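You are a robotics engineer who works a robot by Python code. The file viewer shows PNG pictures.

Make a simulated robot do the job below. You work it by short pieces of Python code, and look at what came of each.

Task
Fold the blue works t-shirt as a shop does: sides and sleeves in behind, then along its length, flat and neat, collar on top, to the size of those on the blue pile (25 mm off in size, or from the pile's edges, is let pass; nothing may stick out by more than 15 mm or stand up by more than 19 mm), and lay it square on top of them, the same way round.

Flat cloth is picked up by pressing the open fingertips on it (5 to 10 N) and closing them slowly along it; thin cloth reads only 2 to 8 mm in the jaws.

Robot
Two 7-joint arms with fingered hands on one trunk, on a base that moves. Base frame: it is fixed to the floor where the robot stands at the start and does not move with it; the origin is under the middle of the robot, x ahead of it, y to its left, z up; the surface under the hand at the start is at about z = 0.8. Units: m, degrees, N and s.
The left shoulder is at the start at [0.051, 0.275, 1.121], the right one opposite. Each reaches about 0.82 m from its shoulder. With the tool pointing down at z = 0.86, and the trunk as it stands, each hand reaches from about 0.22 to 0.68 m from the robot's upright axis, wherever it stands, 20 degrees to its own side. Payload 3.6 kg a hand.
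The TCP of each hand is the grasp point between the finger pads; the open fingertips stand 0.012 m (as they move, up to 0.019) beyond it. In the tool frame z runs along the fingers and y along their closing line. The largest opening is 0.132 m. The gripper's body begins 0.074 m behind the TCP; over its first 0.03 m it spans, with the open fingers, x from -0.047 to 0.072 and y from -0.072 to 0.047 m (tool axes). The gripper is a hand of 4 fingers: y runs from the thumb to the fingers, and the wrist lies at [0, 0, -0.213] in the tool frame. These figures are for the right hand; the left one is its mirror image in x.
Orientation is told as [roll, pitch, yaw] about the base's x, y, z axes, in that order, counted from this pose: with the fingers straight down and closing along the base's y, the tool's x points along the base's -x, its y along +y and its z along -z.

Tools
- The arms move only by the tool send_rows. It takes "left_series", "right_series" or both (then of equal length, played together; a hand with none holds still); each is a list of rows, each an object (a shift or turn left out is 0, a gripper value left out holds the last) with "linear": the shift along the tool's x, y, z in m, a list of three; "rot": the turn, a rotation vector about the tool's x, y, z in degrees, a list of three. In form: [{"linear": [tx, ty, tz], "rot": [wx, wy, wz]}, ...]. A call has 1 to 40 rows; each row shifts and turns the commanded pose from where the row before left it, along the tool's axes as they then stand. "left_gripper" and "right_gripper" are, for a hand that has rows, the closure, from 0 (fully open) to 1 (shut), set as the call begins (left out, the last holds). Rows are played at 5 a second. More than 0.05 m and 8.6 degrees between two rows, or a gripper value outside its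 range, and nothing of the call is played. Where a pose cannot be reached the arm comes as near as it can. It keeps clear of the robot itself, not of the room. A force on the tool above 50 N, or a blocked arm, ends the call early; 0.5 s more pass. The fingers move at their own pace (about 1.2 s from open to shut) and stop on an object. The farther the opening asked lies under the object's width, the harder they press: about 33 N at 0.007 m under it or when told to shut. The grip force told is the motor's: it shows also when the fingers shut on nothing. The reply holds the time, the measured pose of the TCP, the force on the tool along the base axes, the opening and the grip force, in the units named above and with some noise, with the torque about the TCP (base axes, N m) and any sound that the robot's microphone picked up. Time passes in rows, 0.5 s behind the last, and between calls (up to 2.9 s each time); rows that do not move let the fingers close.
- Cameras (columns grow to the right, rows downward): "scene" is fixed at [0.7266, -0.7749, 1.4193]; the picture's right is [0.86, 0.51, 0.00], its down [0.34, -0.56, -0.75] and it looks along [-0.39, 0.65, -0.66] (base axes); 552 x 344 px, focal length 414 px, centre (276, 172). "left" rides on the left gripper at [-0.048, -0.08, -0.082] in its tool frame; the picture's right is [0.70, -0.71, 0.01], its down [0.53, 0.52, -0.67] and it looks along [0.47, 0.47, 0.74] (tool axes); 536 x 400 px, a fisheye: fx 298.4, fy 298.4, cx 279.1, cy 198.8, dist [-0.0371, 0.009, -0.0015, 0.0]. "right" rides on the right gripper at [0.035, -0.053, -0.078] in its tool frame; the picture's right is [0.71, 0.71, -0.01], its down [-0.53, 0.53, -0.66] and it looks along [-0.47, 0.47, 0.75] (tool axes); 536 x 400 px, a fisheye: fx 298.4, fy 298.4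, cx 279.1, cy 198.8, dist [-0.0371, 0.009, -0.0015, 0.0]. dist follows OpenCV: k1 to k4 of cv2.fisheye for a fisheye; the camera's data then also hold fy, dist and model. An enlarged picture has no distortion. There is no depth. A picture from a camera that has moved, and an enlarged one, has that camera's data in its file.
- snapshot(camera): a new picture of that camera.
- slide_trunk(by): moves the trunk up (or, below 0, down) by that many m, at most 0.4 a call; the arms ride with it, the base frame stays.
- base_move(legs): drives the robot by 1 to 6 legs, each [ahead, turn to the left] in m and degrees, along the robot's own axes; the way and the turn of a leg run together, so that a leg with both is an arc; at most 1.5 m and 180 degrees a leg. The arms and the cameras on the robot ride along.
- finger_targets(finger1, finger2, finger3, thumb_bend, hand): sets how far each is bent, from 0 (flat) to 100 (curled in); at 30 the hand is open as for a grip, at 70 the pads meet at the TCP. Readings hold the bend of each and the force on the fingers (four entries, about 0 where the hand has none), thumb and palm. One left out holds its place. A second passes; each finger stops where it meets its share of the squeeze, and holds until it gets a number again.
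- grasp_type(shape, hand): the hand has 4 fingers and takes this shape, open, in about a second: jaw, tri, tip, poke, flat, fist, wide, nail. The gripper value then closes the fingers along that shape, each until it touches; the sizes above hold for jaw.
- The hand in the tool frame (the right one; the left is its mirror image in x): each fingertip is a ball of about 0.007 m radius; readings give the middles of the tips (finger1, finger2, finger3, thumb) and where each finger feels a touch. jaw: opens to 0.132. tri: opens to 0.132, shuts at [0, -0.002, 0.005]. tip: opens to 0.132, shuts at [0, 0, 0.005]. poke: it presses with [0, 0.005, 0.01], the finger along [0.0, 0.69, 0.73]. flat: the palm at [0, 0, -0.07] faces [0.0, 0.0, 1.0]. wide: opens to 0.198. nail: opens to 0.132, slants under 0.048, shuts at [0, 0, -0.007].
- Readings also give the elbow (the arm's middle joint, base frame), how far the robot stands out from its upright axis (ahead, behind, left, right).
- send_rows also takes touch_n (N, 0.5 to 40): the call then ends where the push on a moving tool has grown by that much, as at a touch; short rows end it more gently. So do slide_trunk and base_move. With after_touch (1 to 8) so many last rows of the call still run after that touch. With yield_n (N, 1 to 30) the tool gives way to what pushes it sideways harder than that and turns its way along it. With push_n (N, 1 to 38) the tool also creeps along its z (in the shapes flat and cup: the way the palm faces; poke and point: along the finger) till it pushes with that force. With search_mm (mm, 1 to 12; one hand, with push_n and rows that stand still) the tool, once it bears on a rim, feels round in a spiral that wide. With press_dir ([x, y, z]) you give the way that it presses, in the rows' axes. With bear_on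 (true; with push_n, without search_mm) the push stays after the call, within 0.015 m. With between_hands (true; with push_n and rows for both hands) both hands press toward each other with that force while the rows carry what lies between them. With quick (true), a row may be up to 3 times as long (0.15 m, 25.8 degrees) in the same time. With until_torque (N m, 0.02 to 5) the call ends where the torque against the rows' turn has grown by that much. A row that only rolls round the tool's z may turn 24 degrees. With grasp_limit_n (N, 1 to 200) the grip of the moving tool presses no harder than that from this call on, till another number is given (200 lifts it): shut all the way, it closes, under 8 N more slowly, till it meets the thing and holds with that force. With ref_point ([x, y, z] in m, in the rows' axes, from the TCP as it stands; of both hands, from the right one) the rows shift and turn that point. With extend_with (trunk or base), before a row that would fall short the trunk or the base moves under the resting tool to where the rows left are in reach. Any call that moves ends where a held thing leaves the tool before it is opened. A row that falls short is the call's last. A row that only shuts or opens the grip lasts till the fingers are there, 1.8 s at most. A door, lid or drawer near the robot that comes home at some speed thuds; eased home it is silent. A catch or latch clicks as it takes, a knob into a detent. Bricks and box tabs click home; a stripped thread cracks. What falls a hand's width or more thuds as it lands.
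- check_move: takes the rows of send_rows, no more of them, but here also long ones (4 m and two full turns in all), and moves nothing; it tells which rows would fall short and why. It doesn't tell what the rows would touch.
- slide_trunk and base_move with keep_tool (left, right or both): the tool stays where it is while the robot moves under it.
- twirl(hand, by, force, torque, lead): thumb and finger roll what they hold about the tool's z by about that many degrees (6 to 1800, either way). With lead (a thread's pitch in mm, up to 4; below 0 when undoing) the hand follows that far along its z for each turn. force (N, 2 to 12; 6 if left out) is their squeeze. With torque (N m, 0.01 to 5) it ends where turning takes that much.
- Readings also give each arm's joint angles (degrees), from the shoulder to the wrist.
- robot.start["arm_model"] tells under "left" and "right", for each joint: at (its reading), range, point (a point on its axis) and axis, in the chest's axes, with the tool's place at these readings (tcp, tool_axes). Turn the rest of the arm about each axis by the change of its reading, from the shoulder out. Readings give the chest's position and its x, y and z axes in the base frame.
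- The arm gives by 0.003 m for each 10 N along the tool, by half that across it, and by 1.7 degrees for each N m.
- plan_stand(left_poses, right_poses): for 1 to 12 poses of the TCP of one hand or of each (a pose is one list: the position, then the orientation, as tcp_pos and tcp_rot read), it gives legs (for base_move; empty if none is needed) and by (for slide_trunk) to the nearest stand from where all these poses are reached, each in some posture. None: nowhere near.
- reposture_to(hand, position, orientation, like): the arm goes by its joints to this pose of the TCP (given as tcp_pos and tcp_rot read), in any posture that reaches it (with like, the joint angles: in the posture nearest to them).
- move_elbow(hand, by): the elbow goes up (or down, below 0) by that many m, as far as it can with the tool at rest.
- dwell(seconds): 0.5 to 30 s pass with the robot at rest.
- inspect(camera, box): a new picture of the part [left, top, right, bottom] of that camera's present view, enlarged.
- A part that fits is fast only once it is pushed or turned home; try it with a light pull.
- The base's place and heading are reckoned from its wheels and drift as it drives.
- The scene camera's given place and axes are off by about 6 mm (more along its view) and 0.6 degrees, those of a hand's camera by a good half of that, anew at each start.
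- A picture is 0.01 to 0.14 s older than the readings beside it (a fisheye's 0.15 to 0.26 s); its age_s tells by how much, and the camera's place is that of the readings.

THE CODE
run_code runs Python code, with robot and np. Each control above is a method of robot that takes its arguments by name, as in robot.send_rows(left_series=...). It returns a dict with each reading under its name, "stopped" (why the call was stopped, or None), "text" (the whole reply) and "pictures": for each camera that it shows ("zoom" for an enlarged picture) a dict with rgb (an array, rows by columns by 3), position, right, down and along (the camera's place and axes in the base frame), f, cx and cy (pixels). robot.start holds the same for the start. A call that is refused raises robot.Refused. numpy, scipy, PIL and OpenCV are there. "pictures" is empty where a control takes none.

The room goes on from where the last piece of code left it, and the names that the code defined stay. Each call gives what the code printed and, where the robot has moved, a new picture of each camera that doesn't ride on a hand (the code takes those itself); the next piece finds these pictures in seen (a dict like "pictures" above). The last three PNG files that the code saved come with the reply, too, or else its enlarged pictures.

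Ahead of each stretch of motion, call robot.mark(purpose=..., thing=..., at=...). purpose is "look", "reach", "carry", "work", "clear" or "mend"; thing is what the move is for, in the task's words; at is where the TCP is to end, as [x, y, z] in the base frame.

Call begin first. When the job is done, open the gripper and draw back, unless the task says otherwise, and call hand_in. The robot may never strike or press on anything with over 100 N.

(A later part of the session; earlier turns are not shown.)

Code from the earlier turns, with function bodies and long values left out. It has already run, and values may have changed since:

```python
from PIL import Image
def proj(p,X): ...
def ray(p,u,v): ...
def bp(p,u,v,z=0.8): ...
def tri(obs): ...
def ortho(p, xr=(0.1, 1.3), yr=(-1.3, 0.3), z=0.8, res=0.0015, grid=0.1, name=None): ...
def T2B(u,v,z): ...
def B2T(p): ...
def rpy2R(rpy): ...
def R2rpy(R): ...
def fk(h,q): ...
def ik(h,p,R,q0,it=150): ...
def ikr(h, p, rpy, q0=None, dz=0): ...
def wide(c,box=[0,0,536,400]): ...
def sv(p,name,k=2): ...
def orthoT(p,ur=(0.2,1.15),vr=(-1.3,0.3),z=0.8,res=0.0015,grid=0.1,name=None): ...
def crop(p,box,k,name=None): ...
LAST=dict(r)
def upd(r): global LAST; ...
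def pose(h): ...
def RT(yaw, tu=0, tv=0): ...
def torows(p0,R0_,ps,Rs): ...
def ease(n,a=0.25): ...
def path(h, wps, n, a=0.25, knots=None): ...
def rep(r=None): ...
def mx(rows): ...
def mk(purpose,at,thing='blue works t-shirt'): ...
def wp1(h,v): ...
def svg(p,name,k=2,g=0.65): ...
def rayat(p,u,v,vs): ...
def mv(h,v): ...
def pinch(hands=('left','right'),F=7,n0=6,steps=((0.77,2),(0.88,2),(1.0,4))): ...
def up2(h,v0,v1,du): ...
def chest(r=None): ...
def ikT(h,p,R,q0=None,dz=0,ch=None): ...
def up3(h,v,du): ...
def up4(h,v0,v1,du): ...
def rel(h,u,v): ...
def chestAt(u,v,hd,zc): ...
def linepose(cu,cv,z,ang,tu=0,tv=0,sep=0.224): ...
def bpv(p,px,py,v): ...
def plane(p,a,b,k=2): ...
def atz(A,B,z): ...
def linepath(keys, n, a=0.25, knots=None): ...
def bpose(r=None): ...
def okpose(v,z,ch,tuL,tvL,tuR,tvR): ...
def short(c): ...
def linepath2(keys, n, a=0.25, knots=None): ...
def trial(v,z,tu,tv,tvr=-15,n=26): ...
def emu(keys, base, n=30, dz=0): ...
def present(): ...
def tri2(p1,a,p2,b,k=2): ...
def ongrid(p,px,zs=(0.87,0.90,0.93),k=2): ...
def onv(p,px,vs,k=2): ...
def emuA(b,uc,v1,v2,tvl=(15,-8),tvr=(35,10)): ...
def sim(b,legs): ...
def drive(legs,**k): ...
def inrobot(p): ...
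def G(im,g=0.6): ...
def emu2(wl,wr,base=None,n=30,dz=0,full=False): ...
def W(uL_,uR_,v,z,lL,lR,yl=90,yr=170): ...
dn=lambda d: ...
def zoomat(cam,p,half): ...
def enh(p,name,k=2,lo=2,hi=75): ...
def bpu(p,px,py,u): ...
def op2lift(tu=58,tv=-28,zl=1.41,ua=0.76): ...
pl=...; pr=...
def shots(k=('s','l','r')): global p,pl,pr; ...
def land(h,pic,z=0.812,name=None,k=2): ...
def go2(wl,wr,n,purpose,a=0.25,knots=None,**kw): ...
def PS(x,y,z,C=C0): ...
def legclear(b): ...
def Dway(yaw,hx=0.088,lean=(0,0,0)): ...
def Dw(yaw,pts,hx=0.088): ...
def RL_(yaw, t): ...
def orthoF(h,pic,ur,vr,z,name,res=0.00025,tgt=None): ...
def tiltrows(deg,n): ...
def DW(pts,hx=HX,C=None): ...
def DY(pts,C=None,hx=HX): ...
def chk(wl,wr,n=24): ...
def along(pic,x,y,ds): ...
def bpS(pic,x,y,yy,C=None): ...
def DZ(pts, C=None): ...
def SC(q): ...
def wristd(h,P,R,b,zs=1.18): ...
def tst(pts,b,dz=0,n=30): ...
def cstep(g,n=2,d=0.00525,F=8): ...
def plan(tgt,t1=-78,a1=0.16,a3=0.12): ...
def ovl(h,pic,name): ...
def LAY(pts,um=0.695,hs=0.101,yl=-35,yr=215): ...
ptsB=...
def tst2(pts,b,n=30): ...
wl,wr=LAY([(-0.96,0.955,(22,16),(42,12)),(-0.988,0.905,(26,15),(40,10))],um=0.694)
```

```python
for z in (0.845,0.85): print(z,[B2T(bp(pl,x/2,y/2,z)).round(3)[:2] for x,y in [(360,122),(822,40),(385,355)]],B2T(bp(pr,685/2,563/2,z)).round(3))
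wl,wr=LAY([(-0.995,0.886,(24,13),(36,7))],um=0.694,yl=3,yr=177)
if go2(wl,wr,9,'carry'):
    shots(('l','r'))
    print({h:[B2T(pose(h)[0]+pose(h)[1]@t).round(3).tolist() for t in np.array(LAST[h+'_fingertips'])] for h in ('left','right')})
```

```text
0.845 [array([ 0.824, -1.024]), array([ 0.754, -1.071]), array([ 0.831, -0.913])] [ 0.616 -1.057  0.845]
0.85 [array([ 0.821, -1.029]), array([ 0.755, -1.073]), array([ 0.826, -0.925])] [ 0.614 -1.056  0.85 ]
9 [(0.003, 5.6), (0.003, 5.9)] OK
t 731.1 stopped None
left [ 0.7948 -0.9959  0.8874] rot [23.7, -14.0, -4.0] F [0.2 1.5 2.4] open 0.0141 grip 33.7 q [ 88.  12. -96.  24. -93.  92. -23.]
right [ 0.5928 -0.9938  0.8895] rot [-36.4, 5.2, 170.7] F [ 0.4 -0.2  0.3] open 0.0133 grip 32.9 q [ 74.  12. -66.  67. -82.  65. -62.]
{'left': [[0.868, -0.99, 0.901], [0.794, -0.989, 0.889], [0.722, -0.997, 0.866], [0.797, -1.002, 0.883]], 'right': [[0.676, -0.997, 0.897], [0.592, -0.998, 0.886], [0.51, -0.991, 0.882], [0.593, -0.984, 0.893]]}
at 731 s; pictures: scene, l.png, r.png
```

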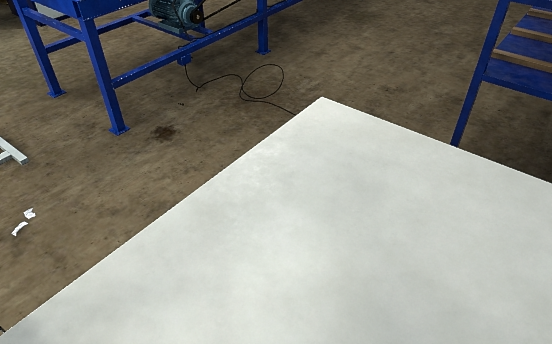

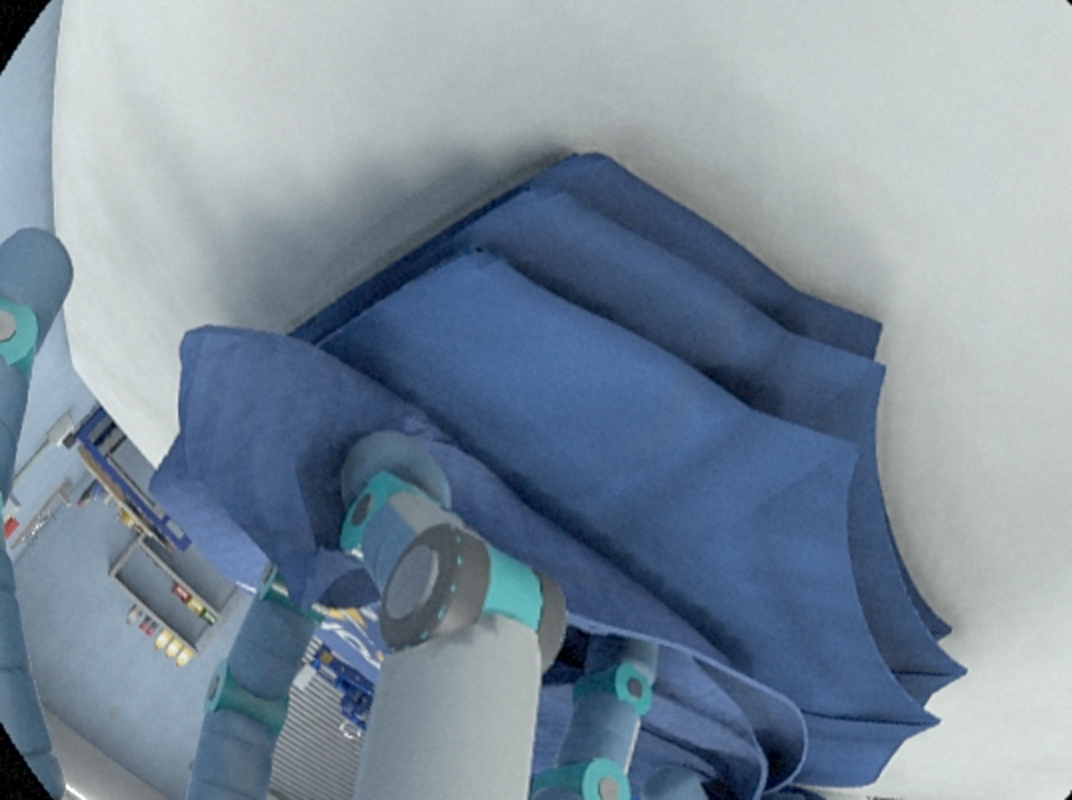

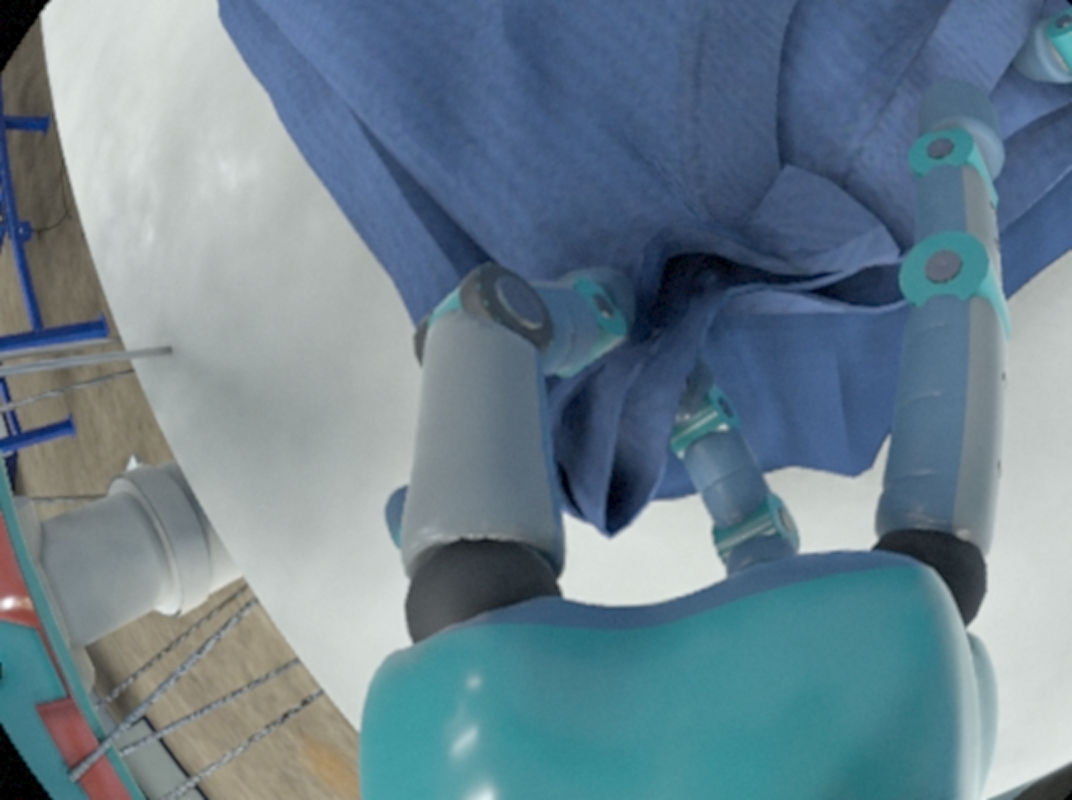

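```python
wl=[((0.803,-1.008,0.891),RT(3,8,18)),((0.808,-1.04,0.893),RT(3,6,4)),((0.81,-1.072,0.897),RT(3,7,-9)),((0.80,-1.06,0.96),RT(0,8,-4)),((0.79,-0.99,1.06),RT(-5,6,8))]
wr=[((0.585,-1.006,0.889),RT(177,2,26)),((0.58,-1.038,0.889),RT(177,0,10)),((0.578,-1.072,0.891),RT(177,0,0)),((0.565,-1.07,0.955),RT(185,4,6)),((0.53,-1.02,1.05),RT(205,14,22))]
if go2(wl,wr,22,'clear',a=0.15,knots=[0,.17,.36,.55,.74,1],left_gripper=0.78,right_gripper=0.78):
    shots(('l','r'))
```

```text
22 [(0.027, 4.0), (0.025, 6.0)] OK
t 736.0 stopped None
left [ 0.7898 -0.9885  1.0587] rot [8.4, -5.6, -12.2] F [ 0.3 -0.5 -1. ] open 0.0293 grip 0.1 q [101.  38. -87.  53. -81.  96. -28.]
right [ 0.5296 -1.0207  1.0493] rot [-13.8, 22.0, -162.5] F [ 0.6 -0.4 -0.1] open 0.0308 grip 0.1 q [ 90.  29. -63. 100. -86.  73. -60.]
at 736 s; pictures: scene, l.png, r.png
```

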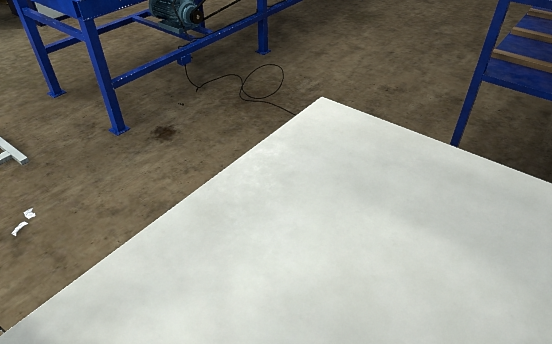

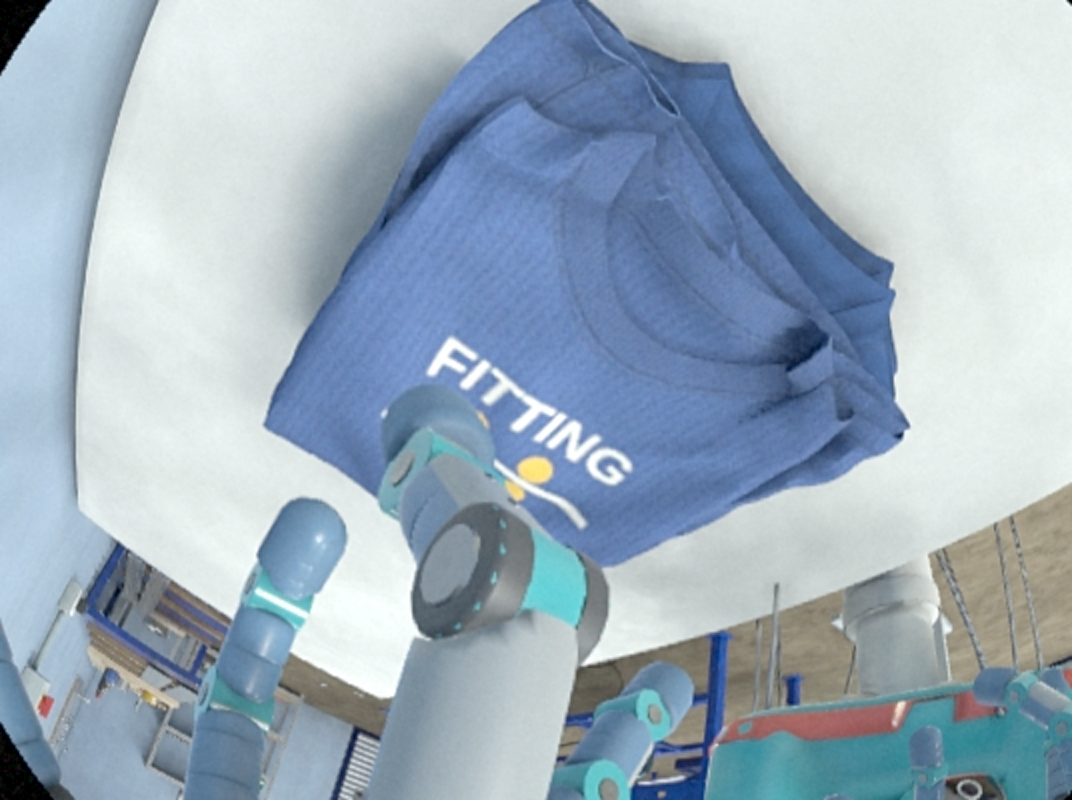

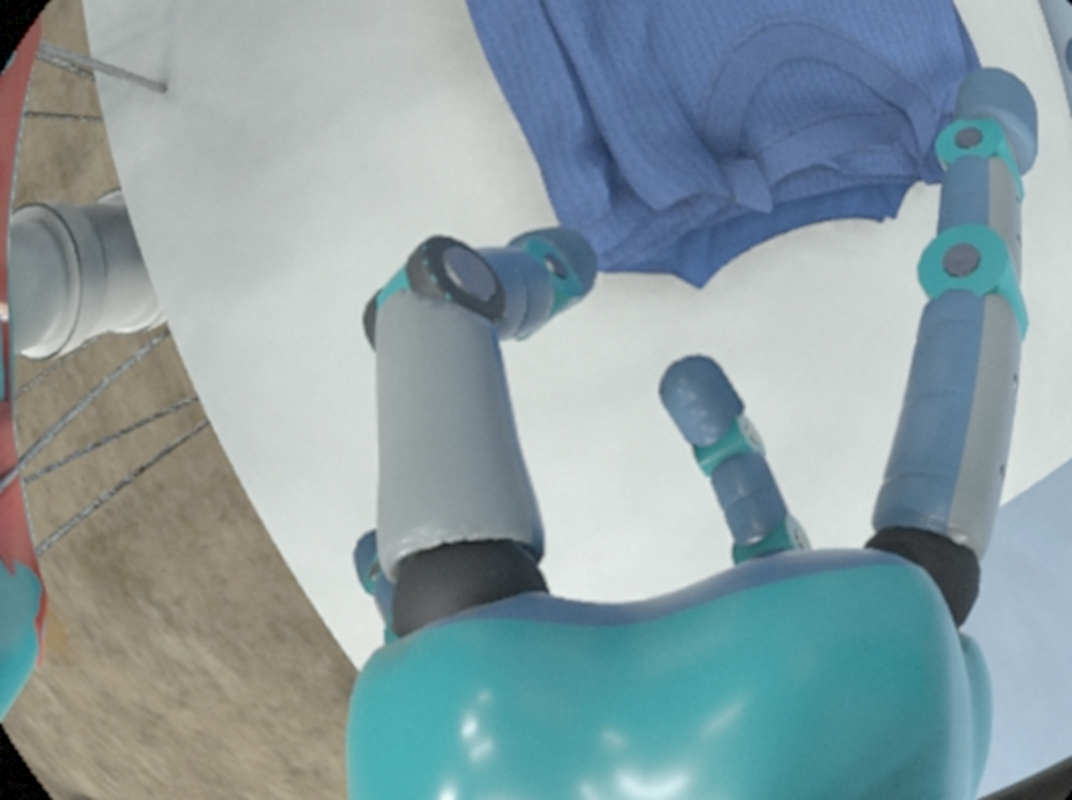

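```python
im=G(orthoT(pl,ur=(0.48,0.92),vr=(-1.12,-0.6),z=0.87,res=0.0005,grid=0.05));Image.fromarray(im).save('o2.png')
im=G(orthoT(pr,ur=(0.48,0.92),vr=(-1.12,-0.6),z=0.87,res=0.0005,grid=0.05));Image.fromarray(im).save('o3.png')
zl=wide('left',[120,0,470,300]);svg(zl,'zl.png',k=2,g=0.65)
pl_a,pr_a=pl,pr
print('lcam',B2T(np.array(pl['position'])).round(3),'rcam',B2T(np.array(pr['position'])).round(3))
```

```text
lcam [ 0.814 -1.091  1.117] rcam [ 0.515 -0.984  1.171]
at 736 s; pictures: o2.png, o3.png, zl.png
```

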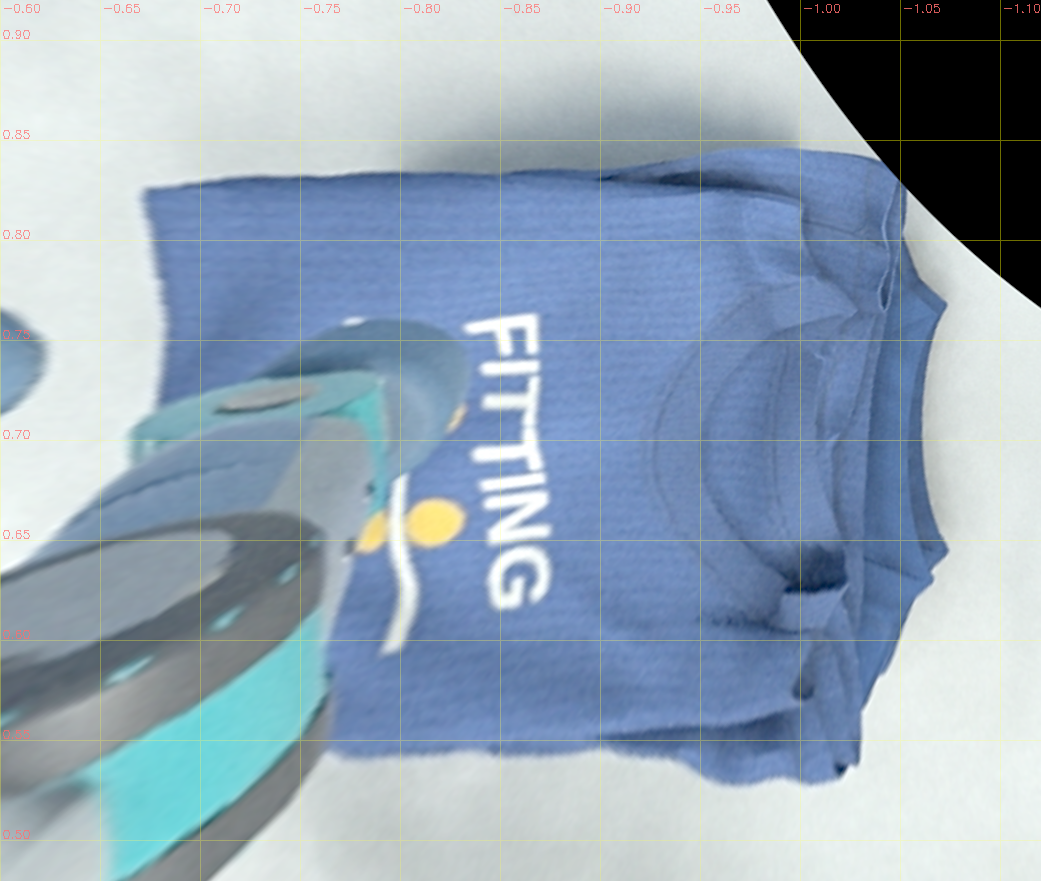

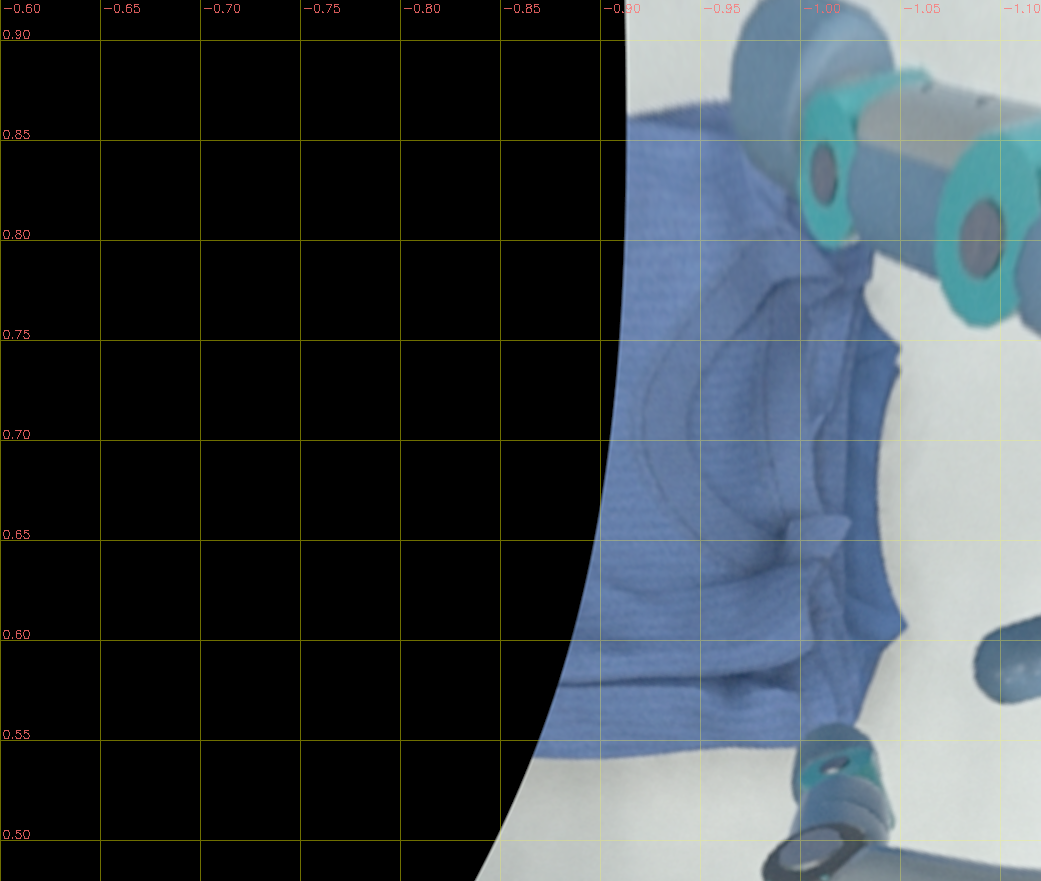

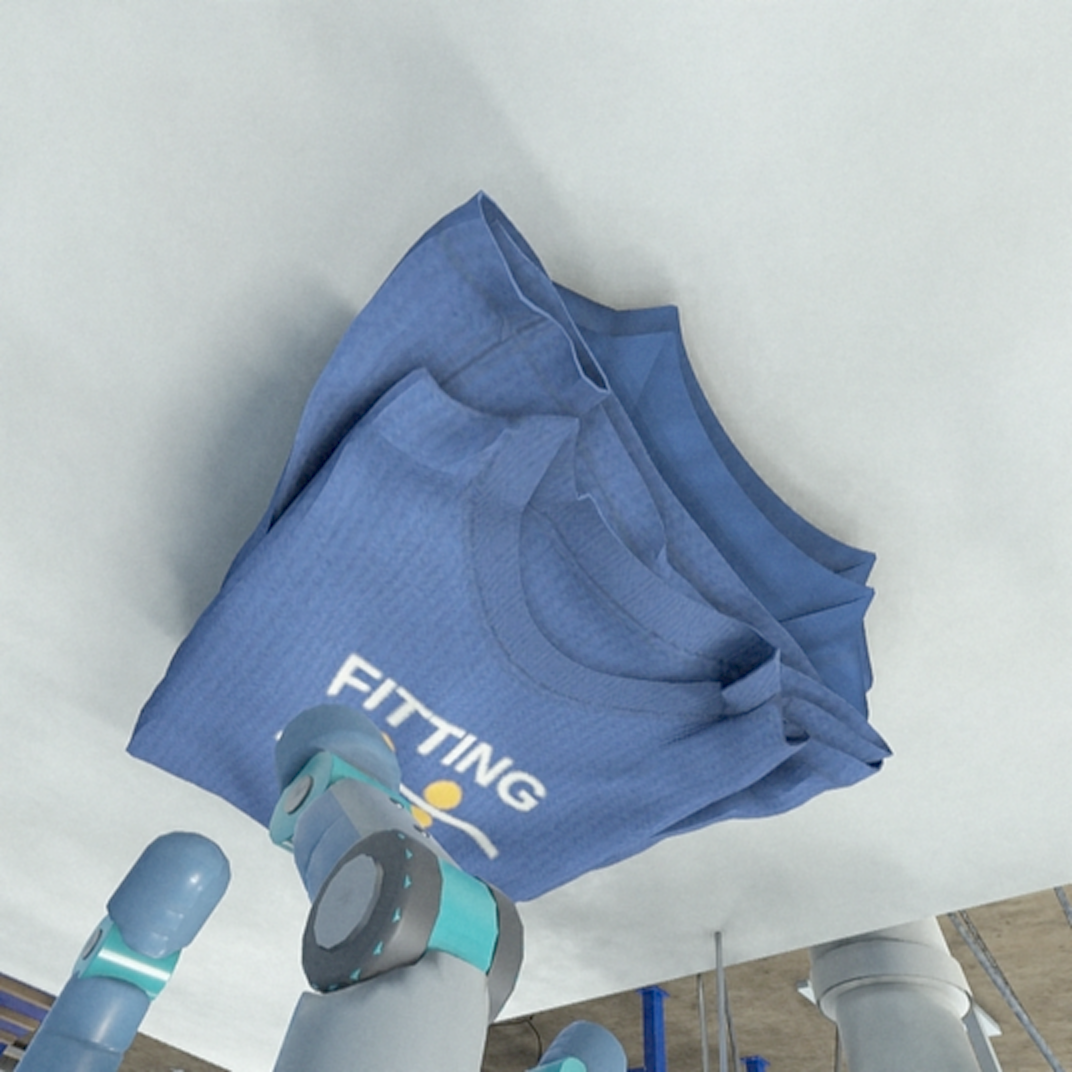

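```python
for nm,a,b in [('near tip',(828,340),(768,208)),('far tip',(655,135),(925,182)),('near shoulder',(850,420),(658,210)),('neck low outer',(603,347),(790,20)),('pile near tip',(893,291),(700,288)),('pile far tip',(724,79),(884,221)),('flap corner',(735,245),(838,168))]:
    print(nm,tri2(pl,a,pr,b))
zr=wide('right',[220,0,500,170]);svg(zr,'zr.png',k=2,g=0.65)
zl=wide('left',[340,110,480,270]);svg(zl,'zl.png',k=2,g=0.65)
zl2=wide('left',[180,0,380,150]);svg(zl2,'zl2.png',k=2,g=0.65)
```

```text
near tip (array([ 0.646, -1.024,  0.894]), np.float64(0.009))
far tip (array([ 0.768, -1.032,  0.884]), np.float64(0.0))
near shoulder (array([ 0.591, -1.007,  0.892]), np.float64(0.005))
neck low outer (array([ 0.705, -0.927,  0.878]), np.float64(0.01))
pile near tip (array([ 0.614, -1.061,  0.846]), np.float64(0.005))
pile far tip (array([ 0.759, -1.061,  0.84 ]), np.float64(0.008))
flap corner (array([ 0.706, -1.016,  0.877]), np.float64(0.01))
at 736 s; pictures: zr.png, zl.png, zl2.png
```

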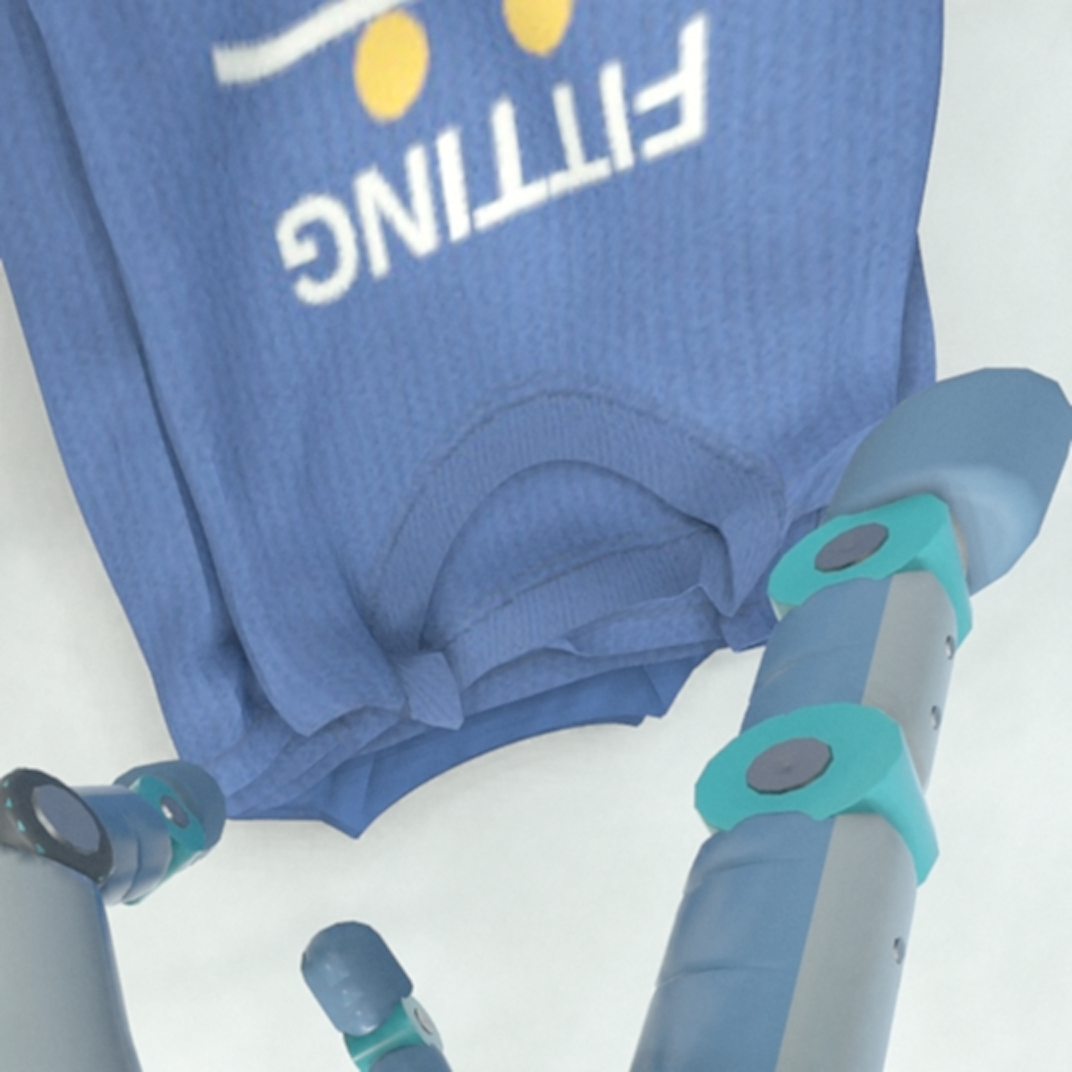

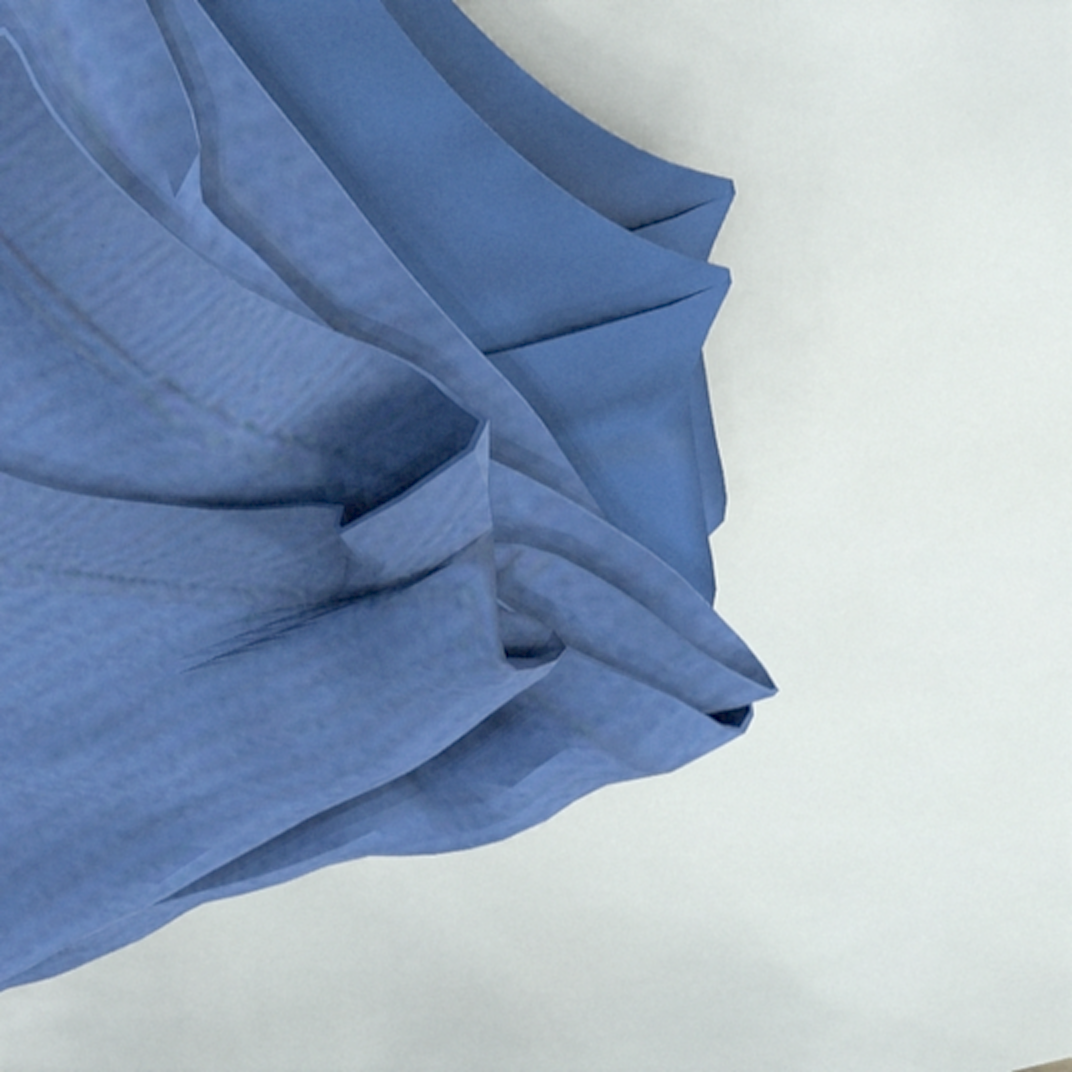

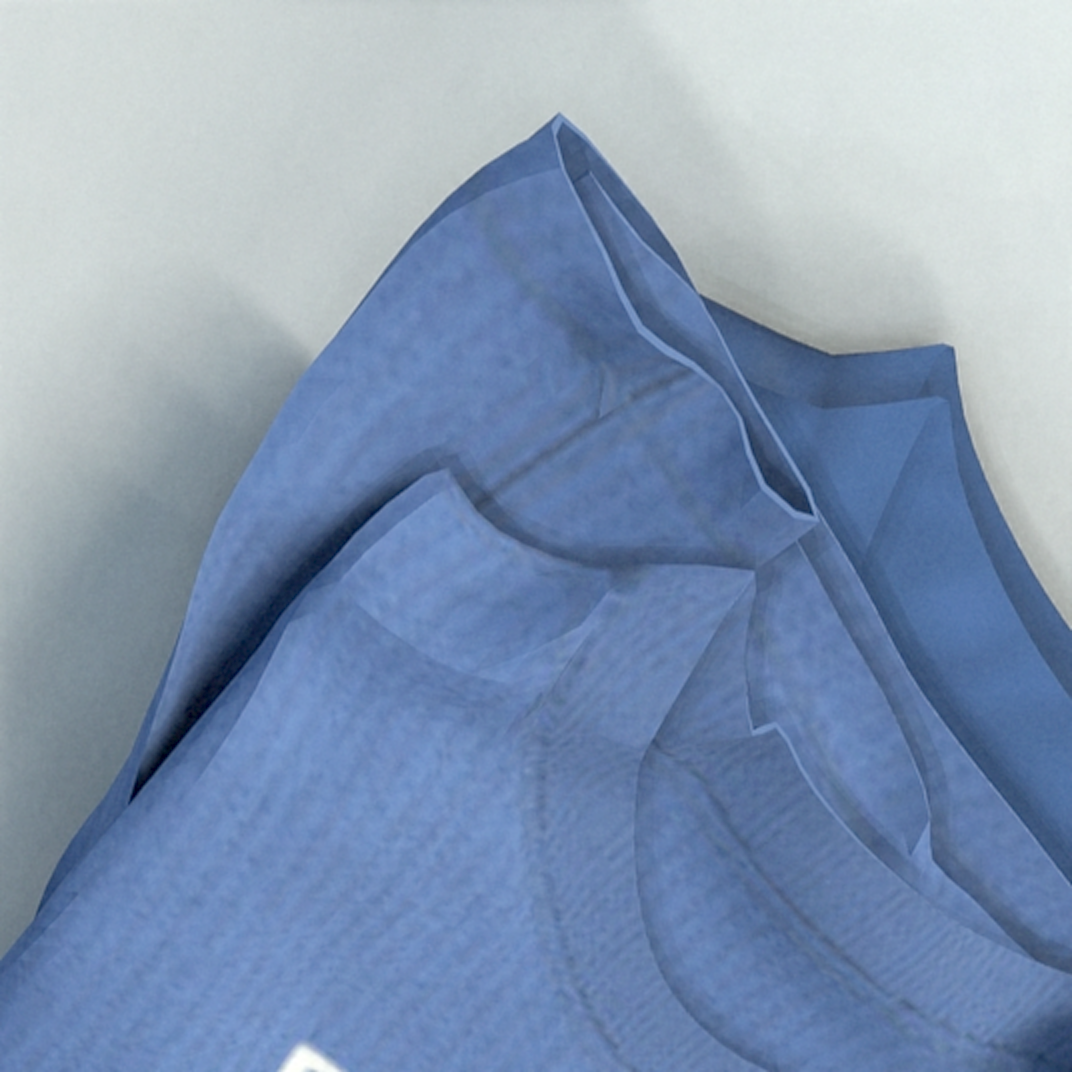

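```python
wr_=wide('right',[100,0,500,120]);svg(wr_,'zr.png',k=2,g=0.65)
im=G(orthoT(wr_,ur=(0.48,0.92),vr=(-1.12,-0.6),z=0.868,res=0.0005,grid=0.05));Image.fromarray(im).save('o3.png')
wl_=wide('left',[120,0,470,300])
im=G(orthoT(wl_,ur=(0.48,0.92),vr=(-1.12,-0.6),z=0.88,res=0.0005,grid=0.05));Image.fromarray(im).save('o2.png')
```

```text
at 736 s; pictures: zr.png, o3.png, o2.png
```

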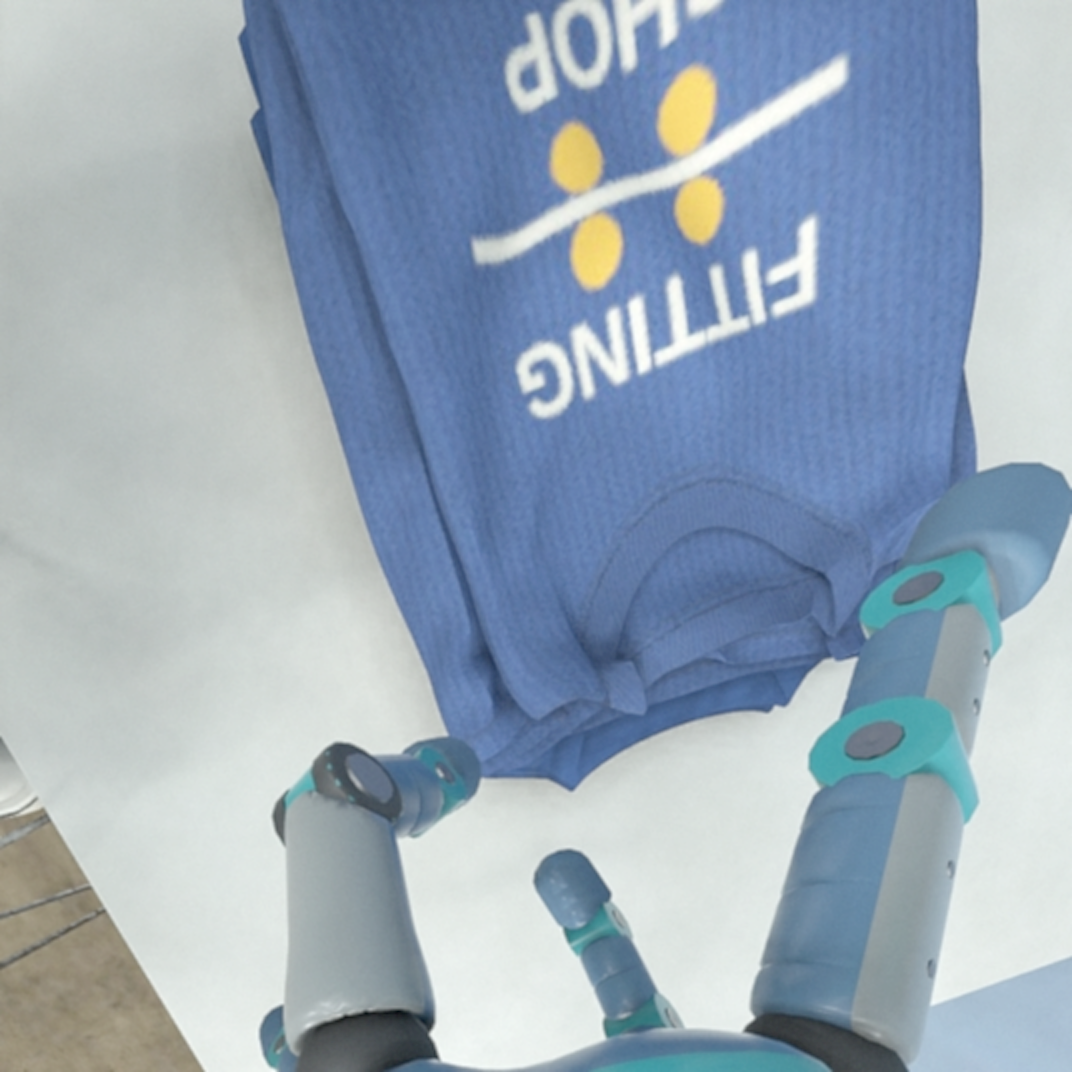

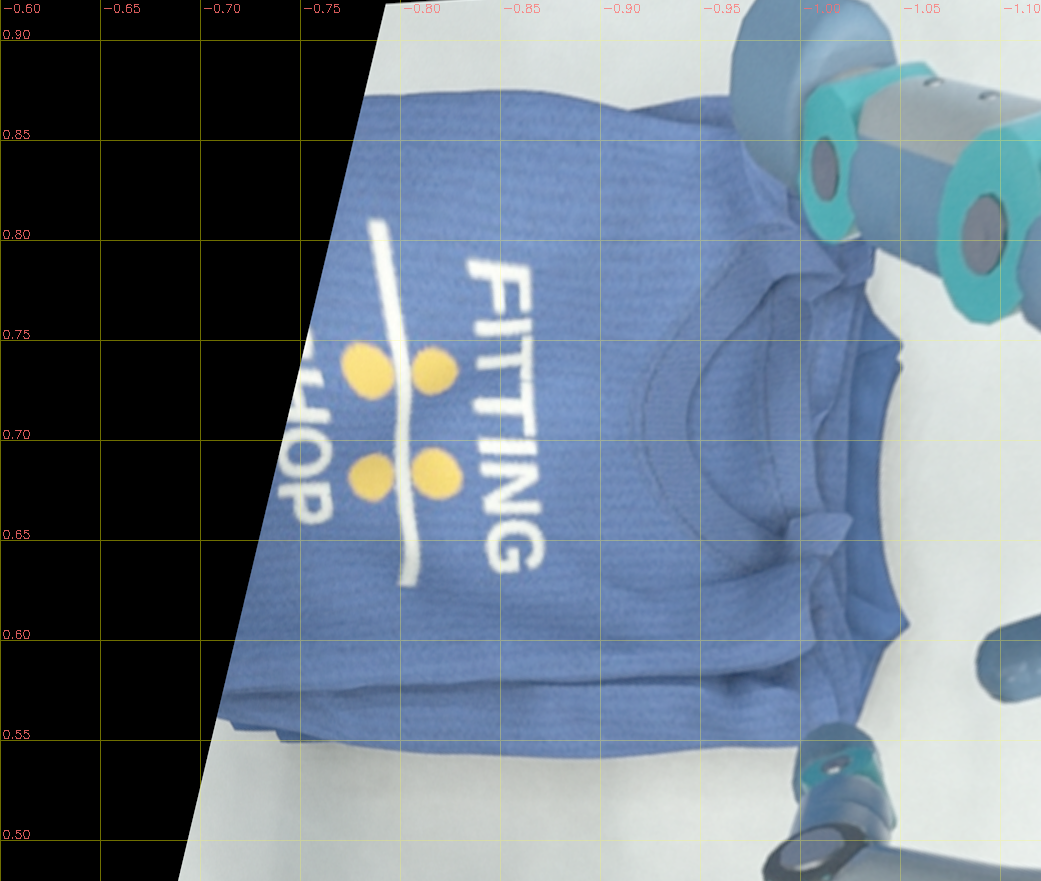

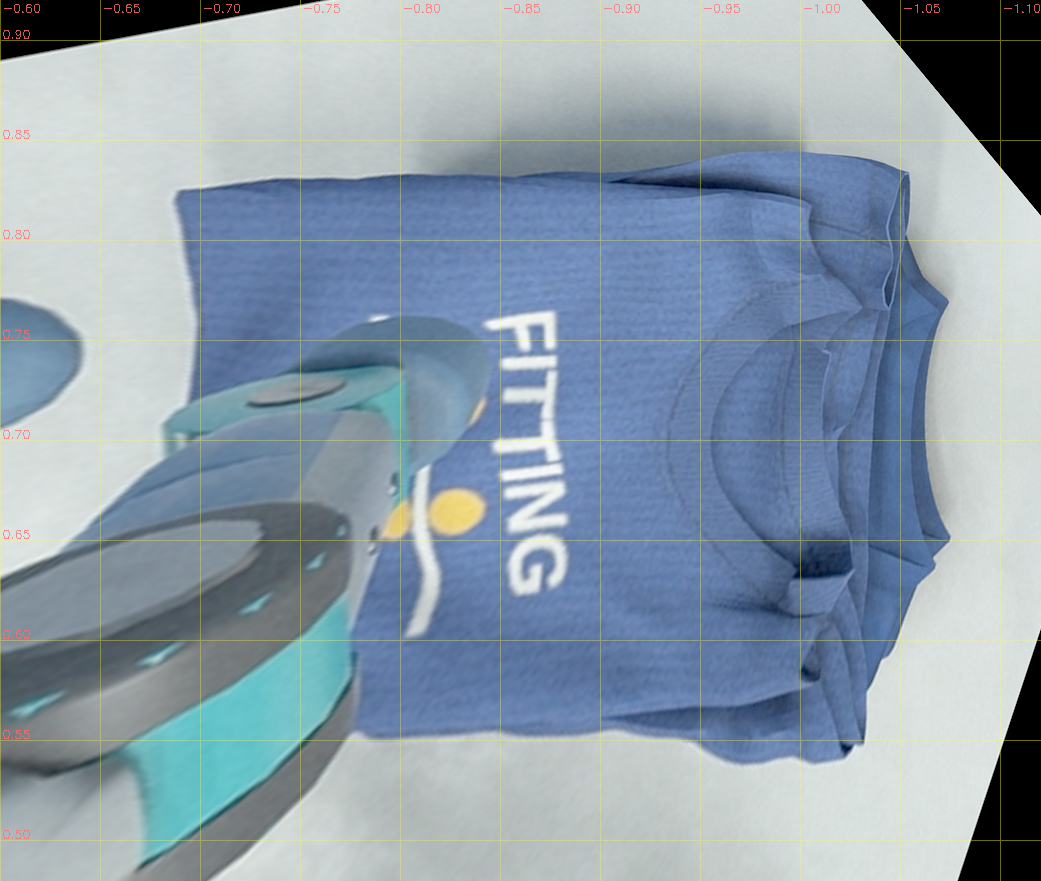

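```python
def tri_px(p1,a,p2,b): return tri2(p1,a,p2,b,k=2)
Ls={'F top-left':(352,656),'F bottom':(332,692),'G centre':(522,792),'dot':(445,795),'bar near end':(494,854),'neck inner low':(575,672)}
Rs={'F top-left':(816,303),'F bottom':(810,219),'G centre':(552,381),'dot':(597,252),'bar near end':(476,251),'neck inner low':(718,528)}
for k in Ls: print(k,tri2(wl_,Ls[k],wr_,Rs[k]))
wr2=wide('right',[0,0,536,130]);svg(wr2,'zr.png',k=2,g=0.65)
im=G(orthoT(wr2,ur=(0.48,0.92),vr=(-1.12,-0.6),z=0.875,res=0.0005,grid=0.05));Image.fromarray(im).save('o3.png')
```

```text
F top-left (array([ 0.766, -0.878,  0.889]), np.float64(0.008))
F bottom (array([ 0.761, -0.852,  0.893]), np.float64(0.01))
G centre (array([ 0.64 , -0.87 ,  0.886]), np.float64(0.007))
dot (array([ 0.669, -0.834,  0.89 ]), np.float64(0.007))
bar near end (array([ 0.617, -0.823,  0.896]), np.float64(0.005))
neck inner low (array([ 0.695, -0.957,  0.901]), np.float64(0.015))
at 736 s; pictures: zr.png, o3.png
```

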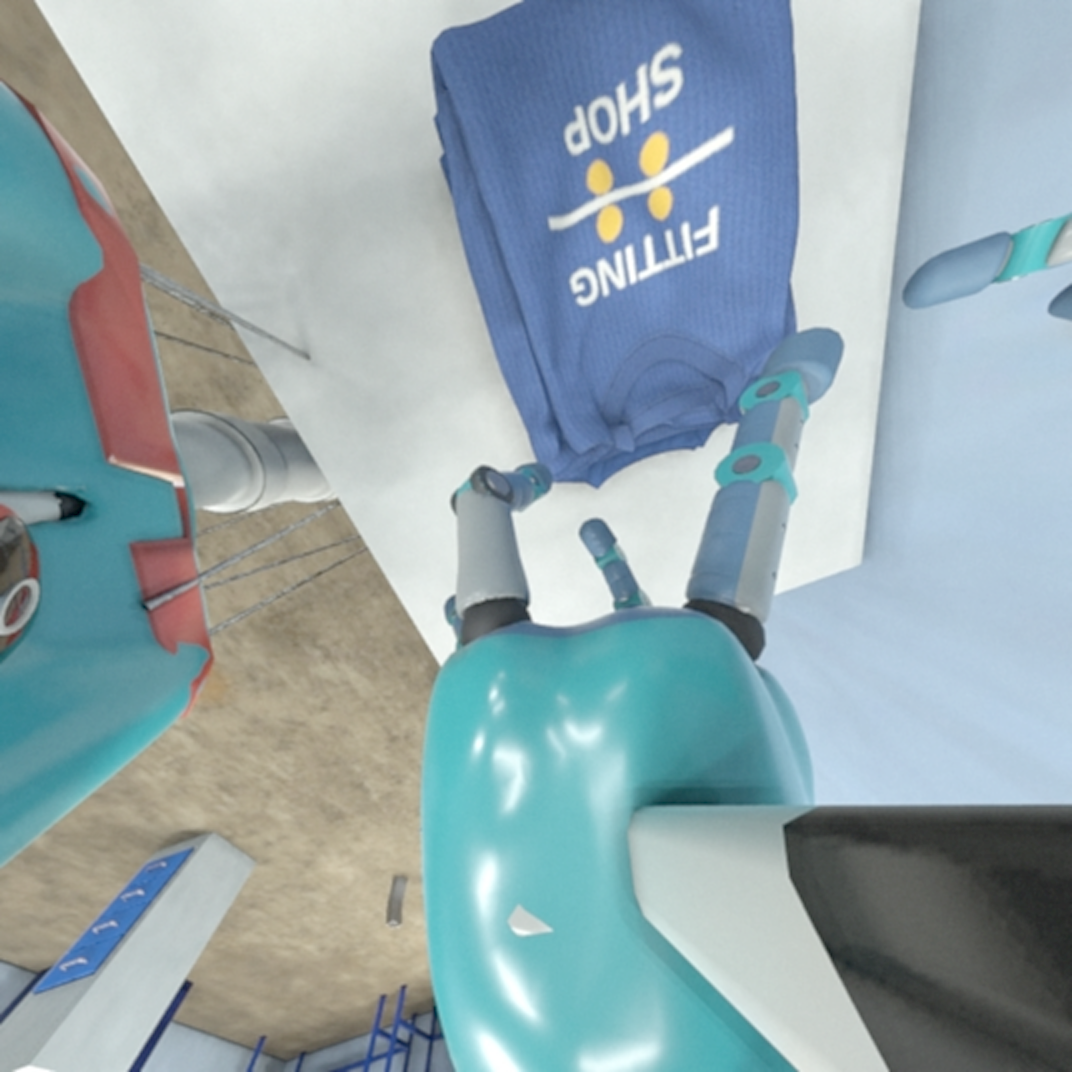

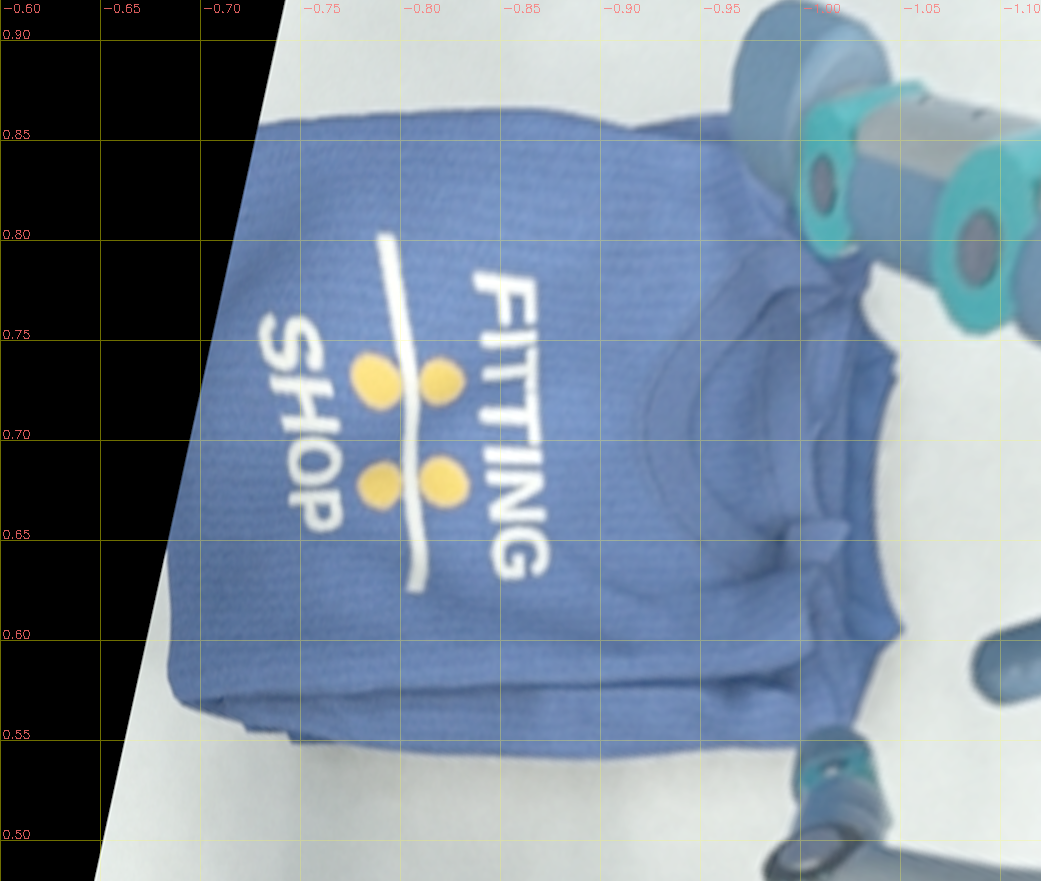

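```python
print(sim(bpose(),[[-0.008,-10]]))
mk('mend',(0.80,-1.045,0.92))
drive([[-0.008,-10]]);rep()
shots(())
wl_b=wide('left',[0,0,400,260]);svg(wl_b,'zl.png',k=2,g=0.65)
wr_b=wide('right',[100,0,536,200]);svg(wr_b,'zr.png',k=2,g=0.65)
print('lcam',B2T(np.array(pl['position'])).round(3),'rcam',B2T(np.array(pr['position'])).round(3))
```

```text
[(np.float64(0.161), np.float64(-0.861), np.float64(-41.5))]
737.2 None (np.float64(0.1547), np.float64(-0.8557), np.float64(-41.6)) 0.0293 0.0308
t 737.2 stopped None
left [ 0.7584 -1.0844  1.0592] rot [8.4, -5.6, -22.3] F [ 0.  -0.2 -0.1] open 0.0293 grip 0.1 q [101.  38. -87.  53. -81.  96. -28.]
right [ 0.4969 -1.0709  1.0498] rot [-13.8, 22.0, -172.7] F [ 0.  -0.3  0.1] open 0.0308 grip 0.0 q [ 90.  29. -63. 100. -86.  73. -60.]
lcam [ 0.764 -1.19   1.118] rcam [ 0.487 -1.03   1.171]
at 737 s; pictures: scene, zl.png, zr.png
```

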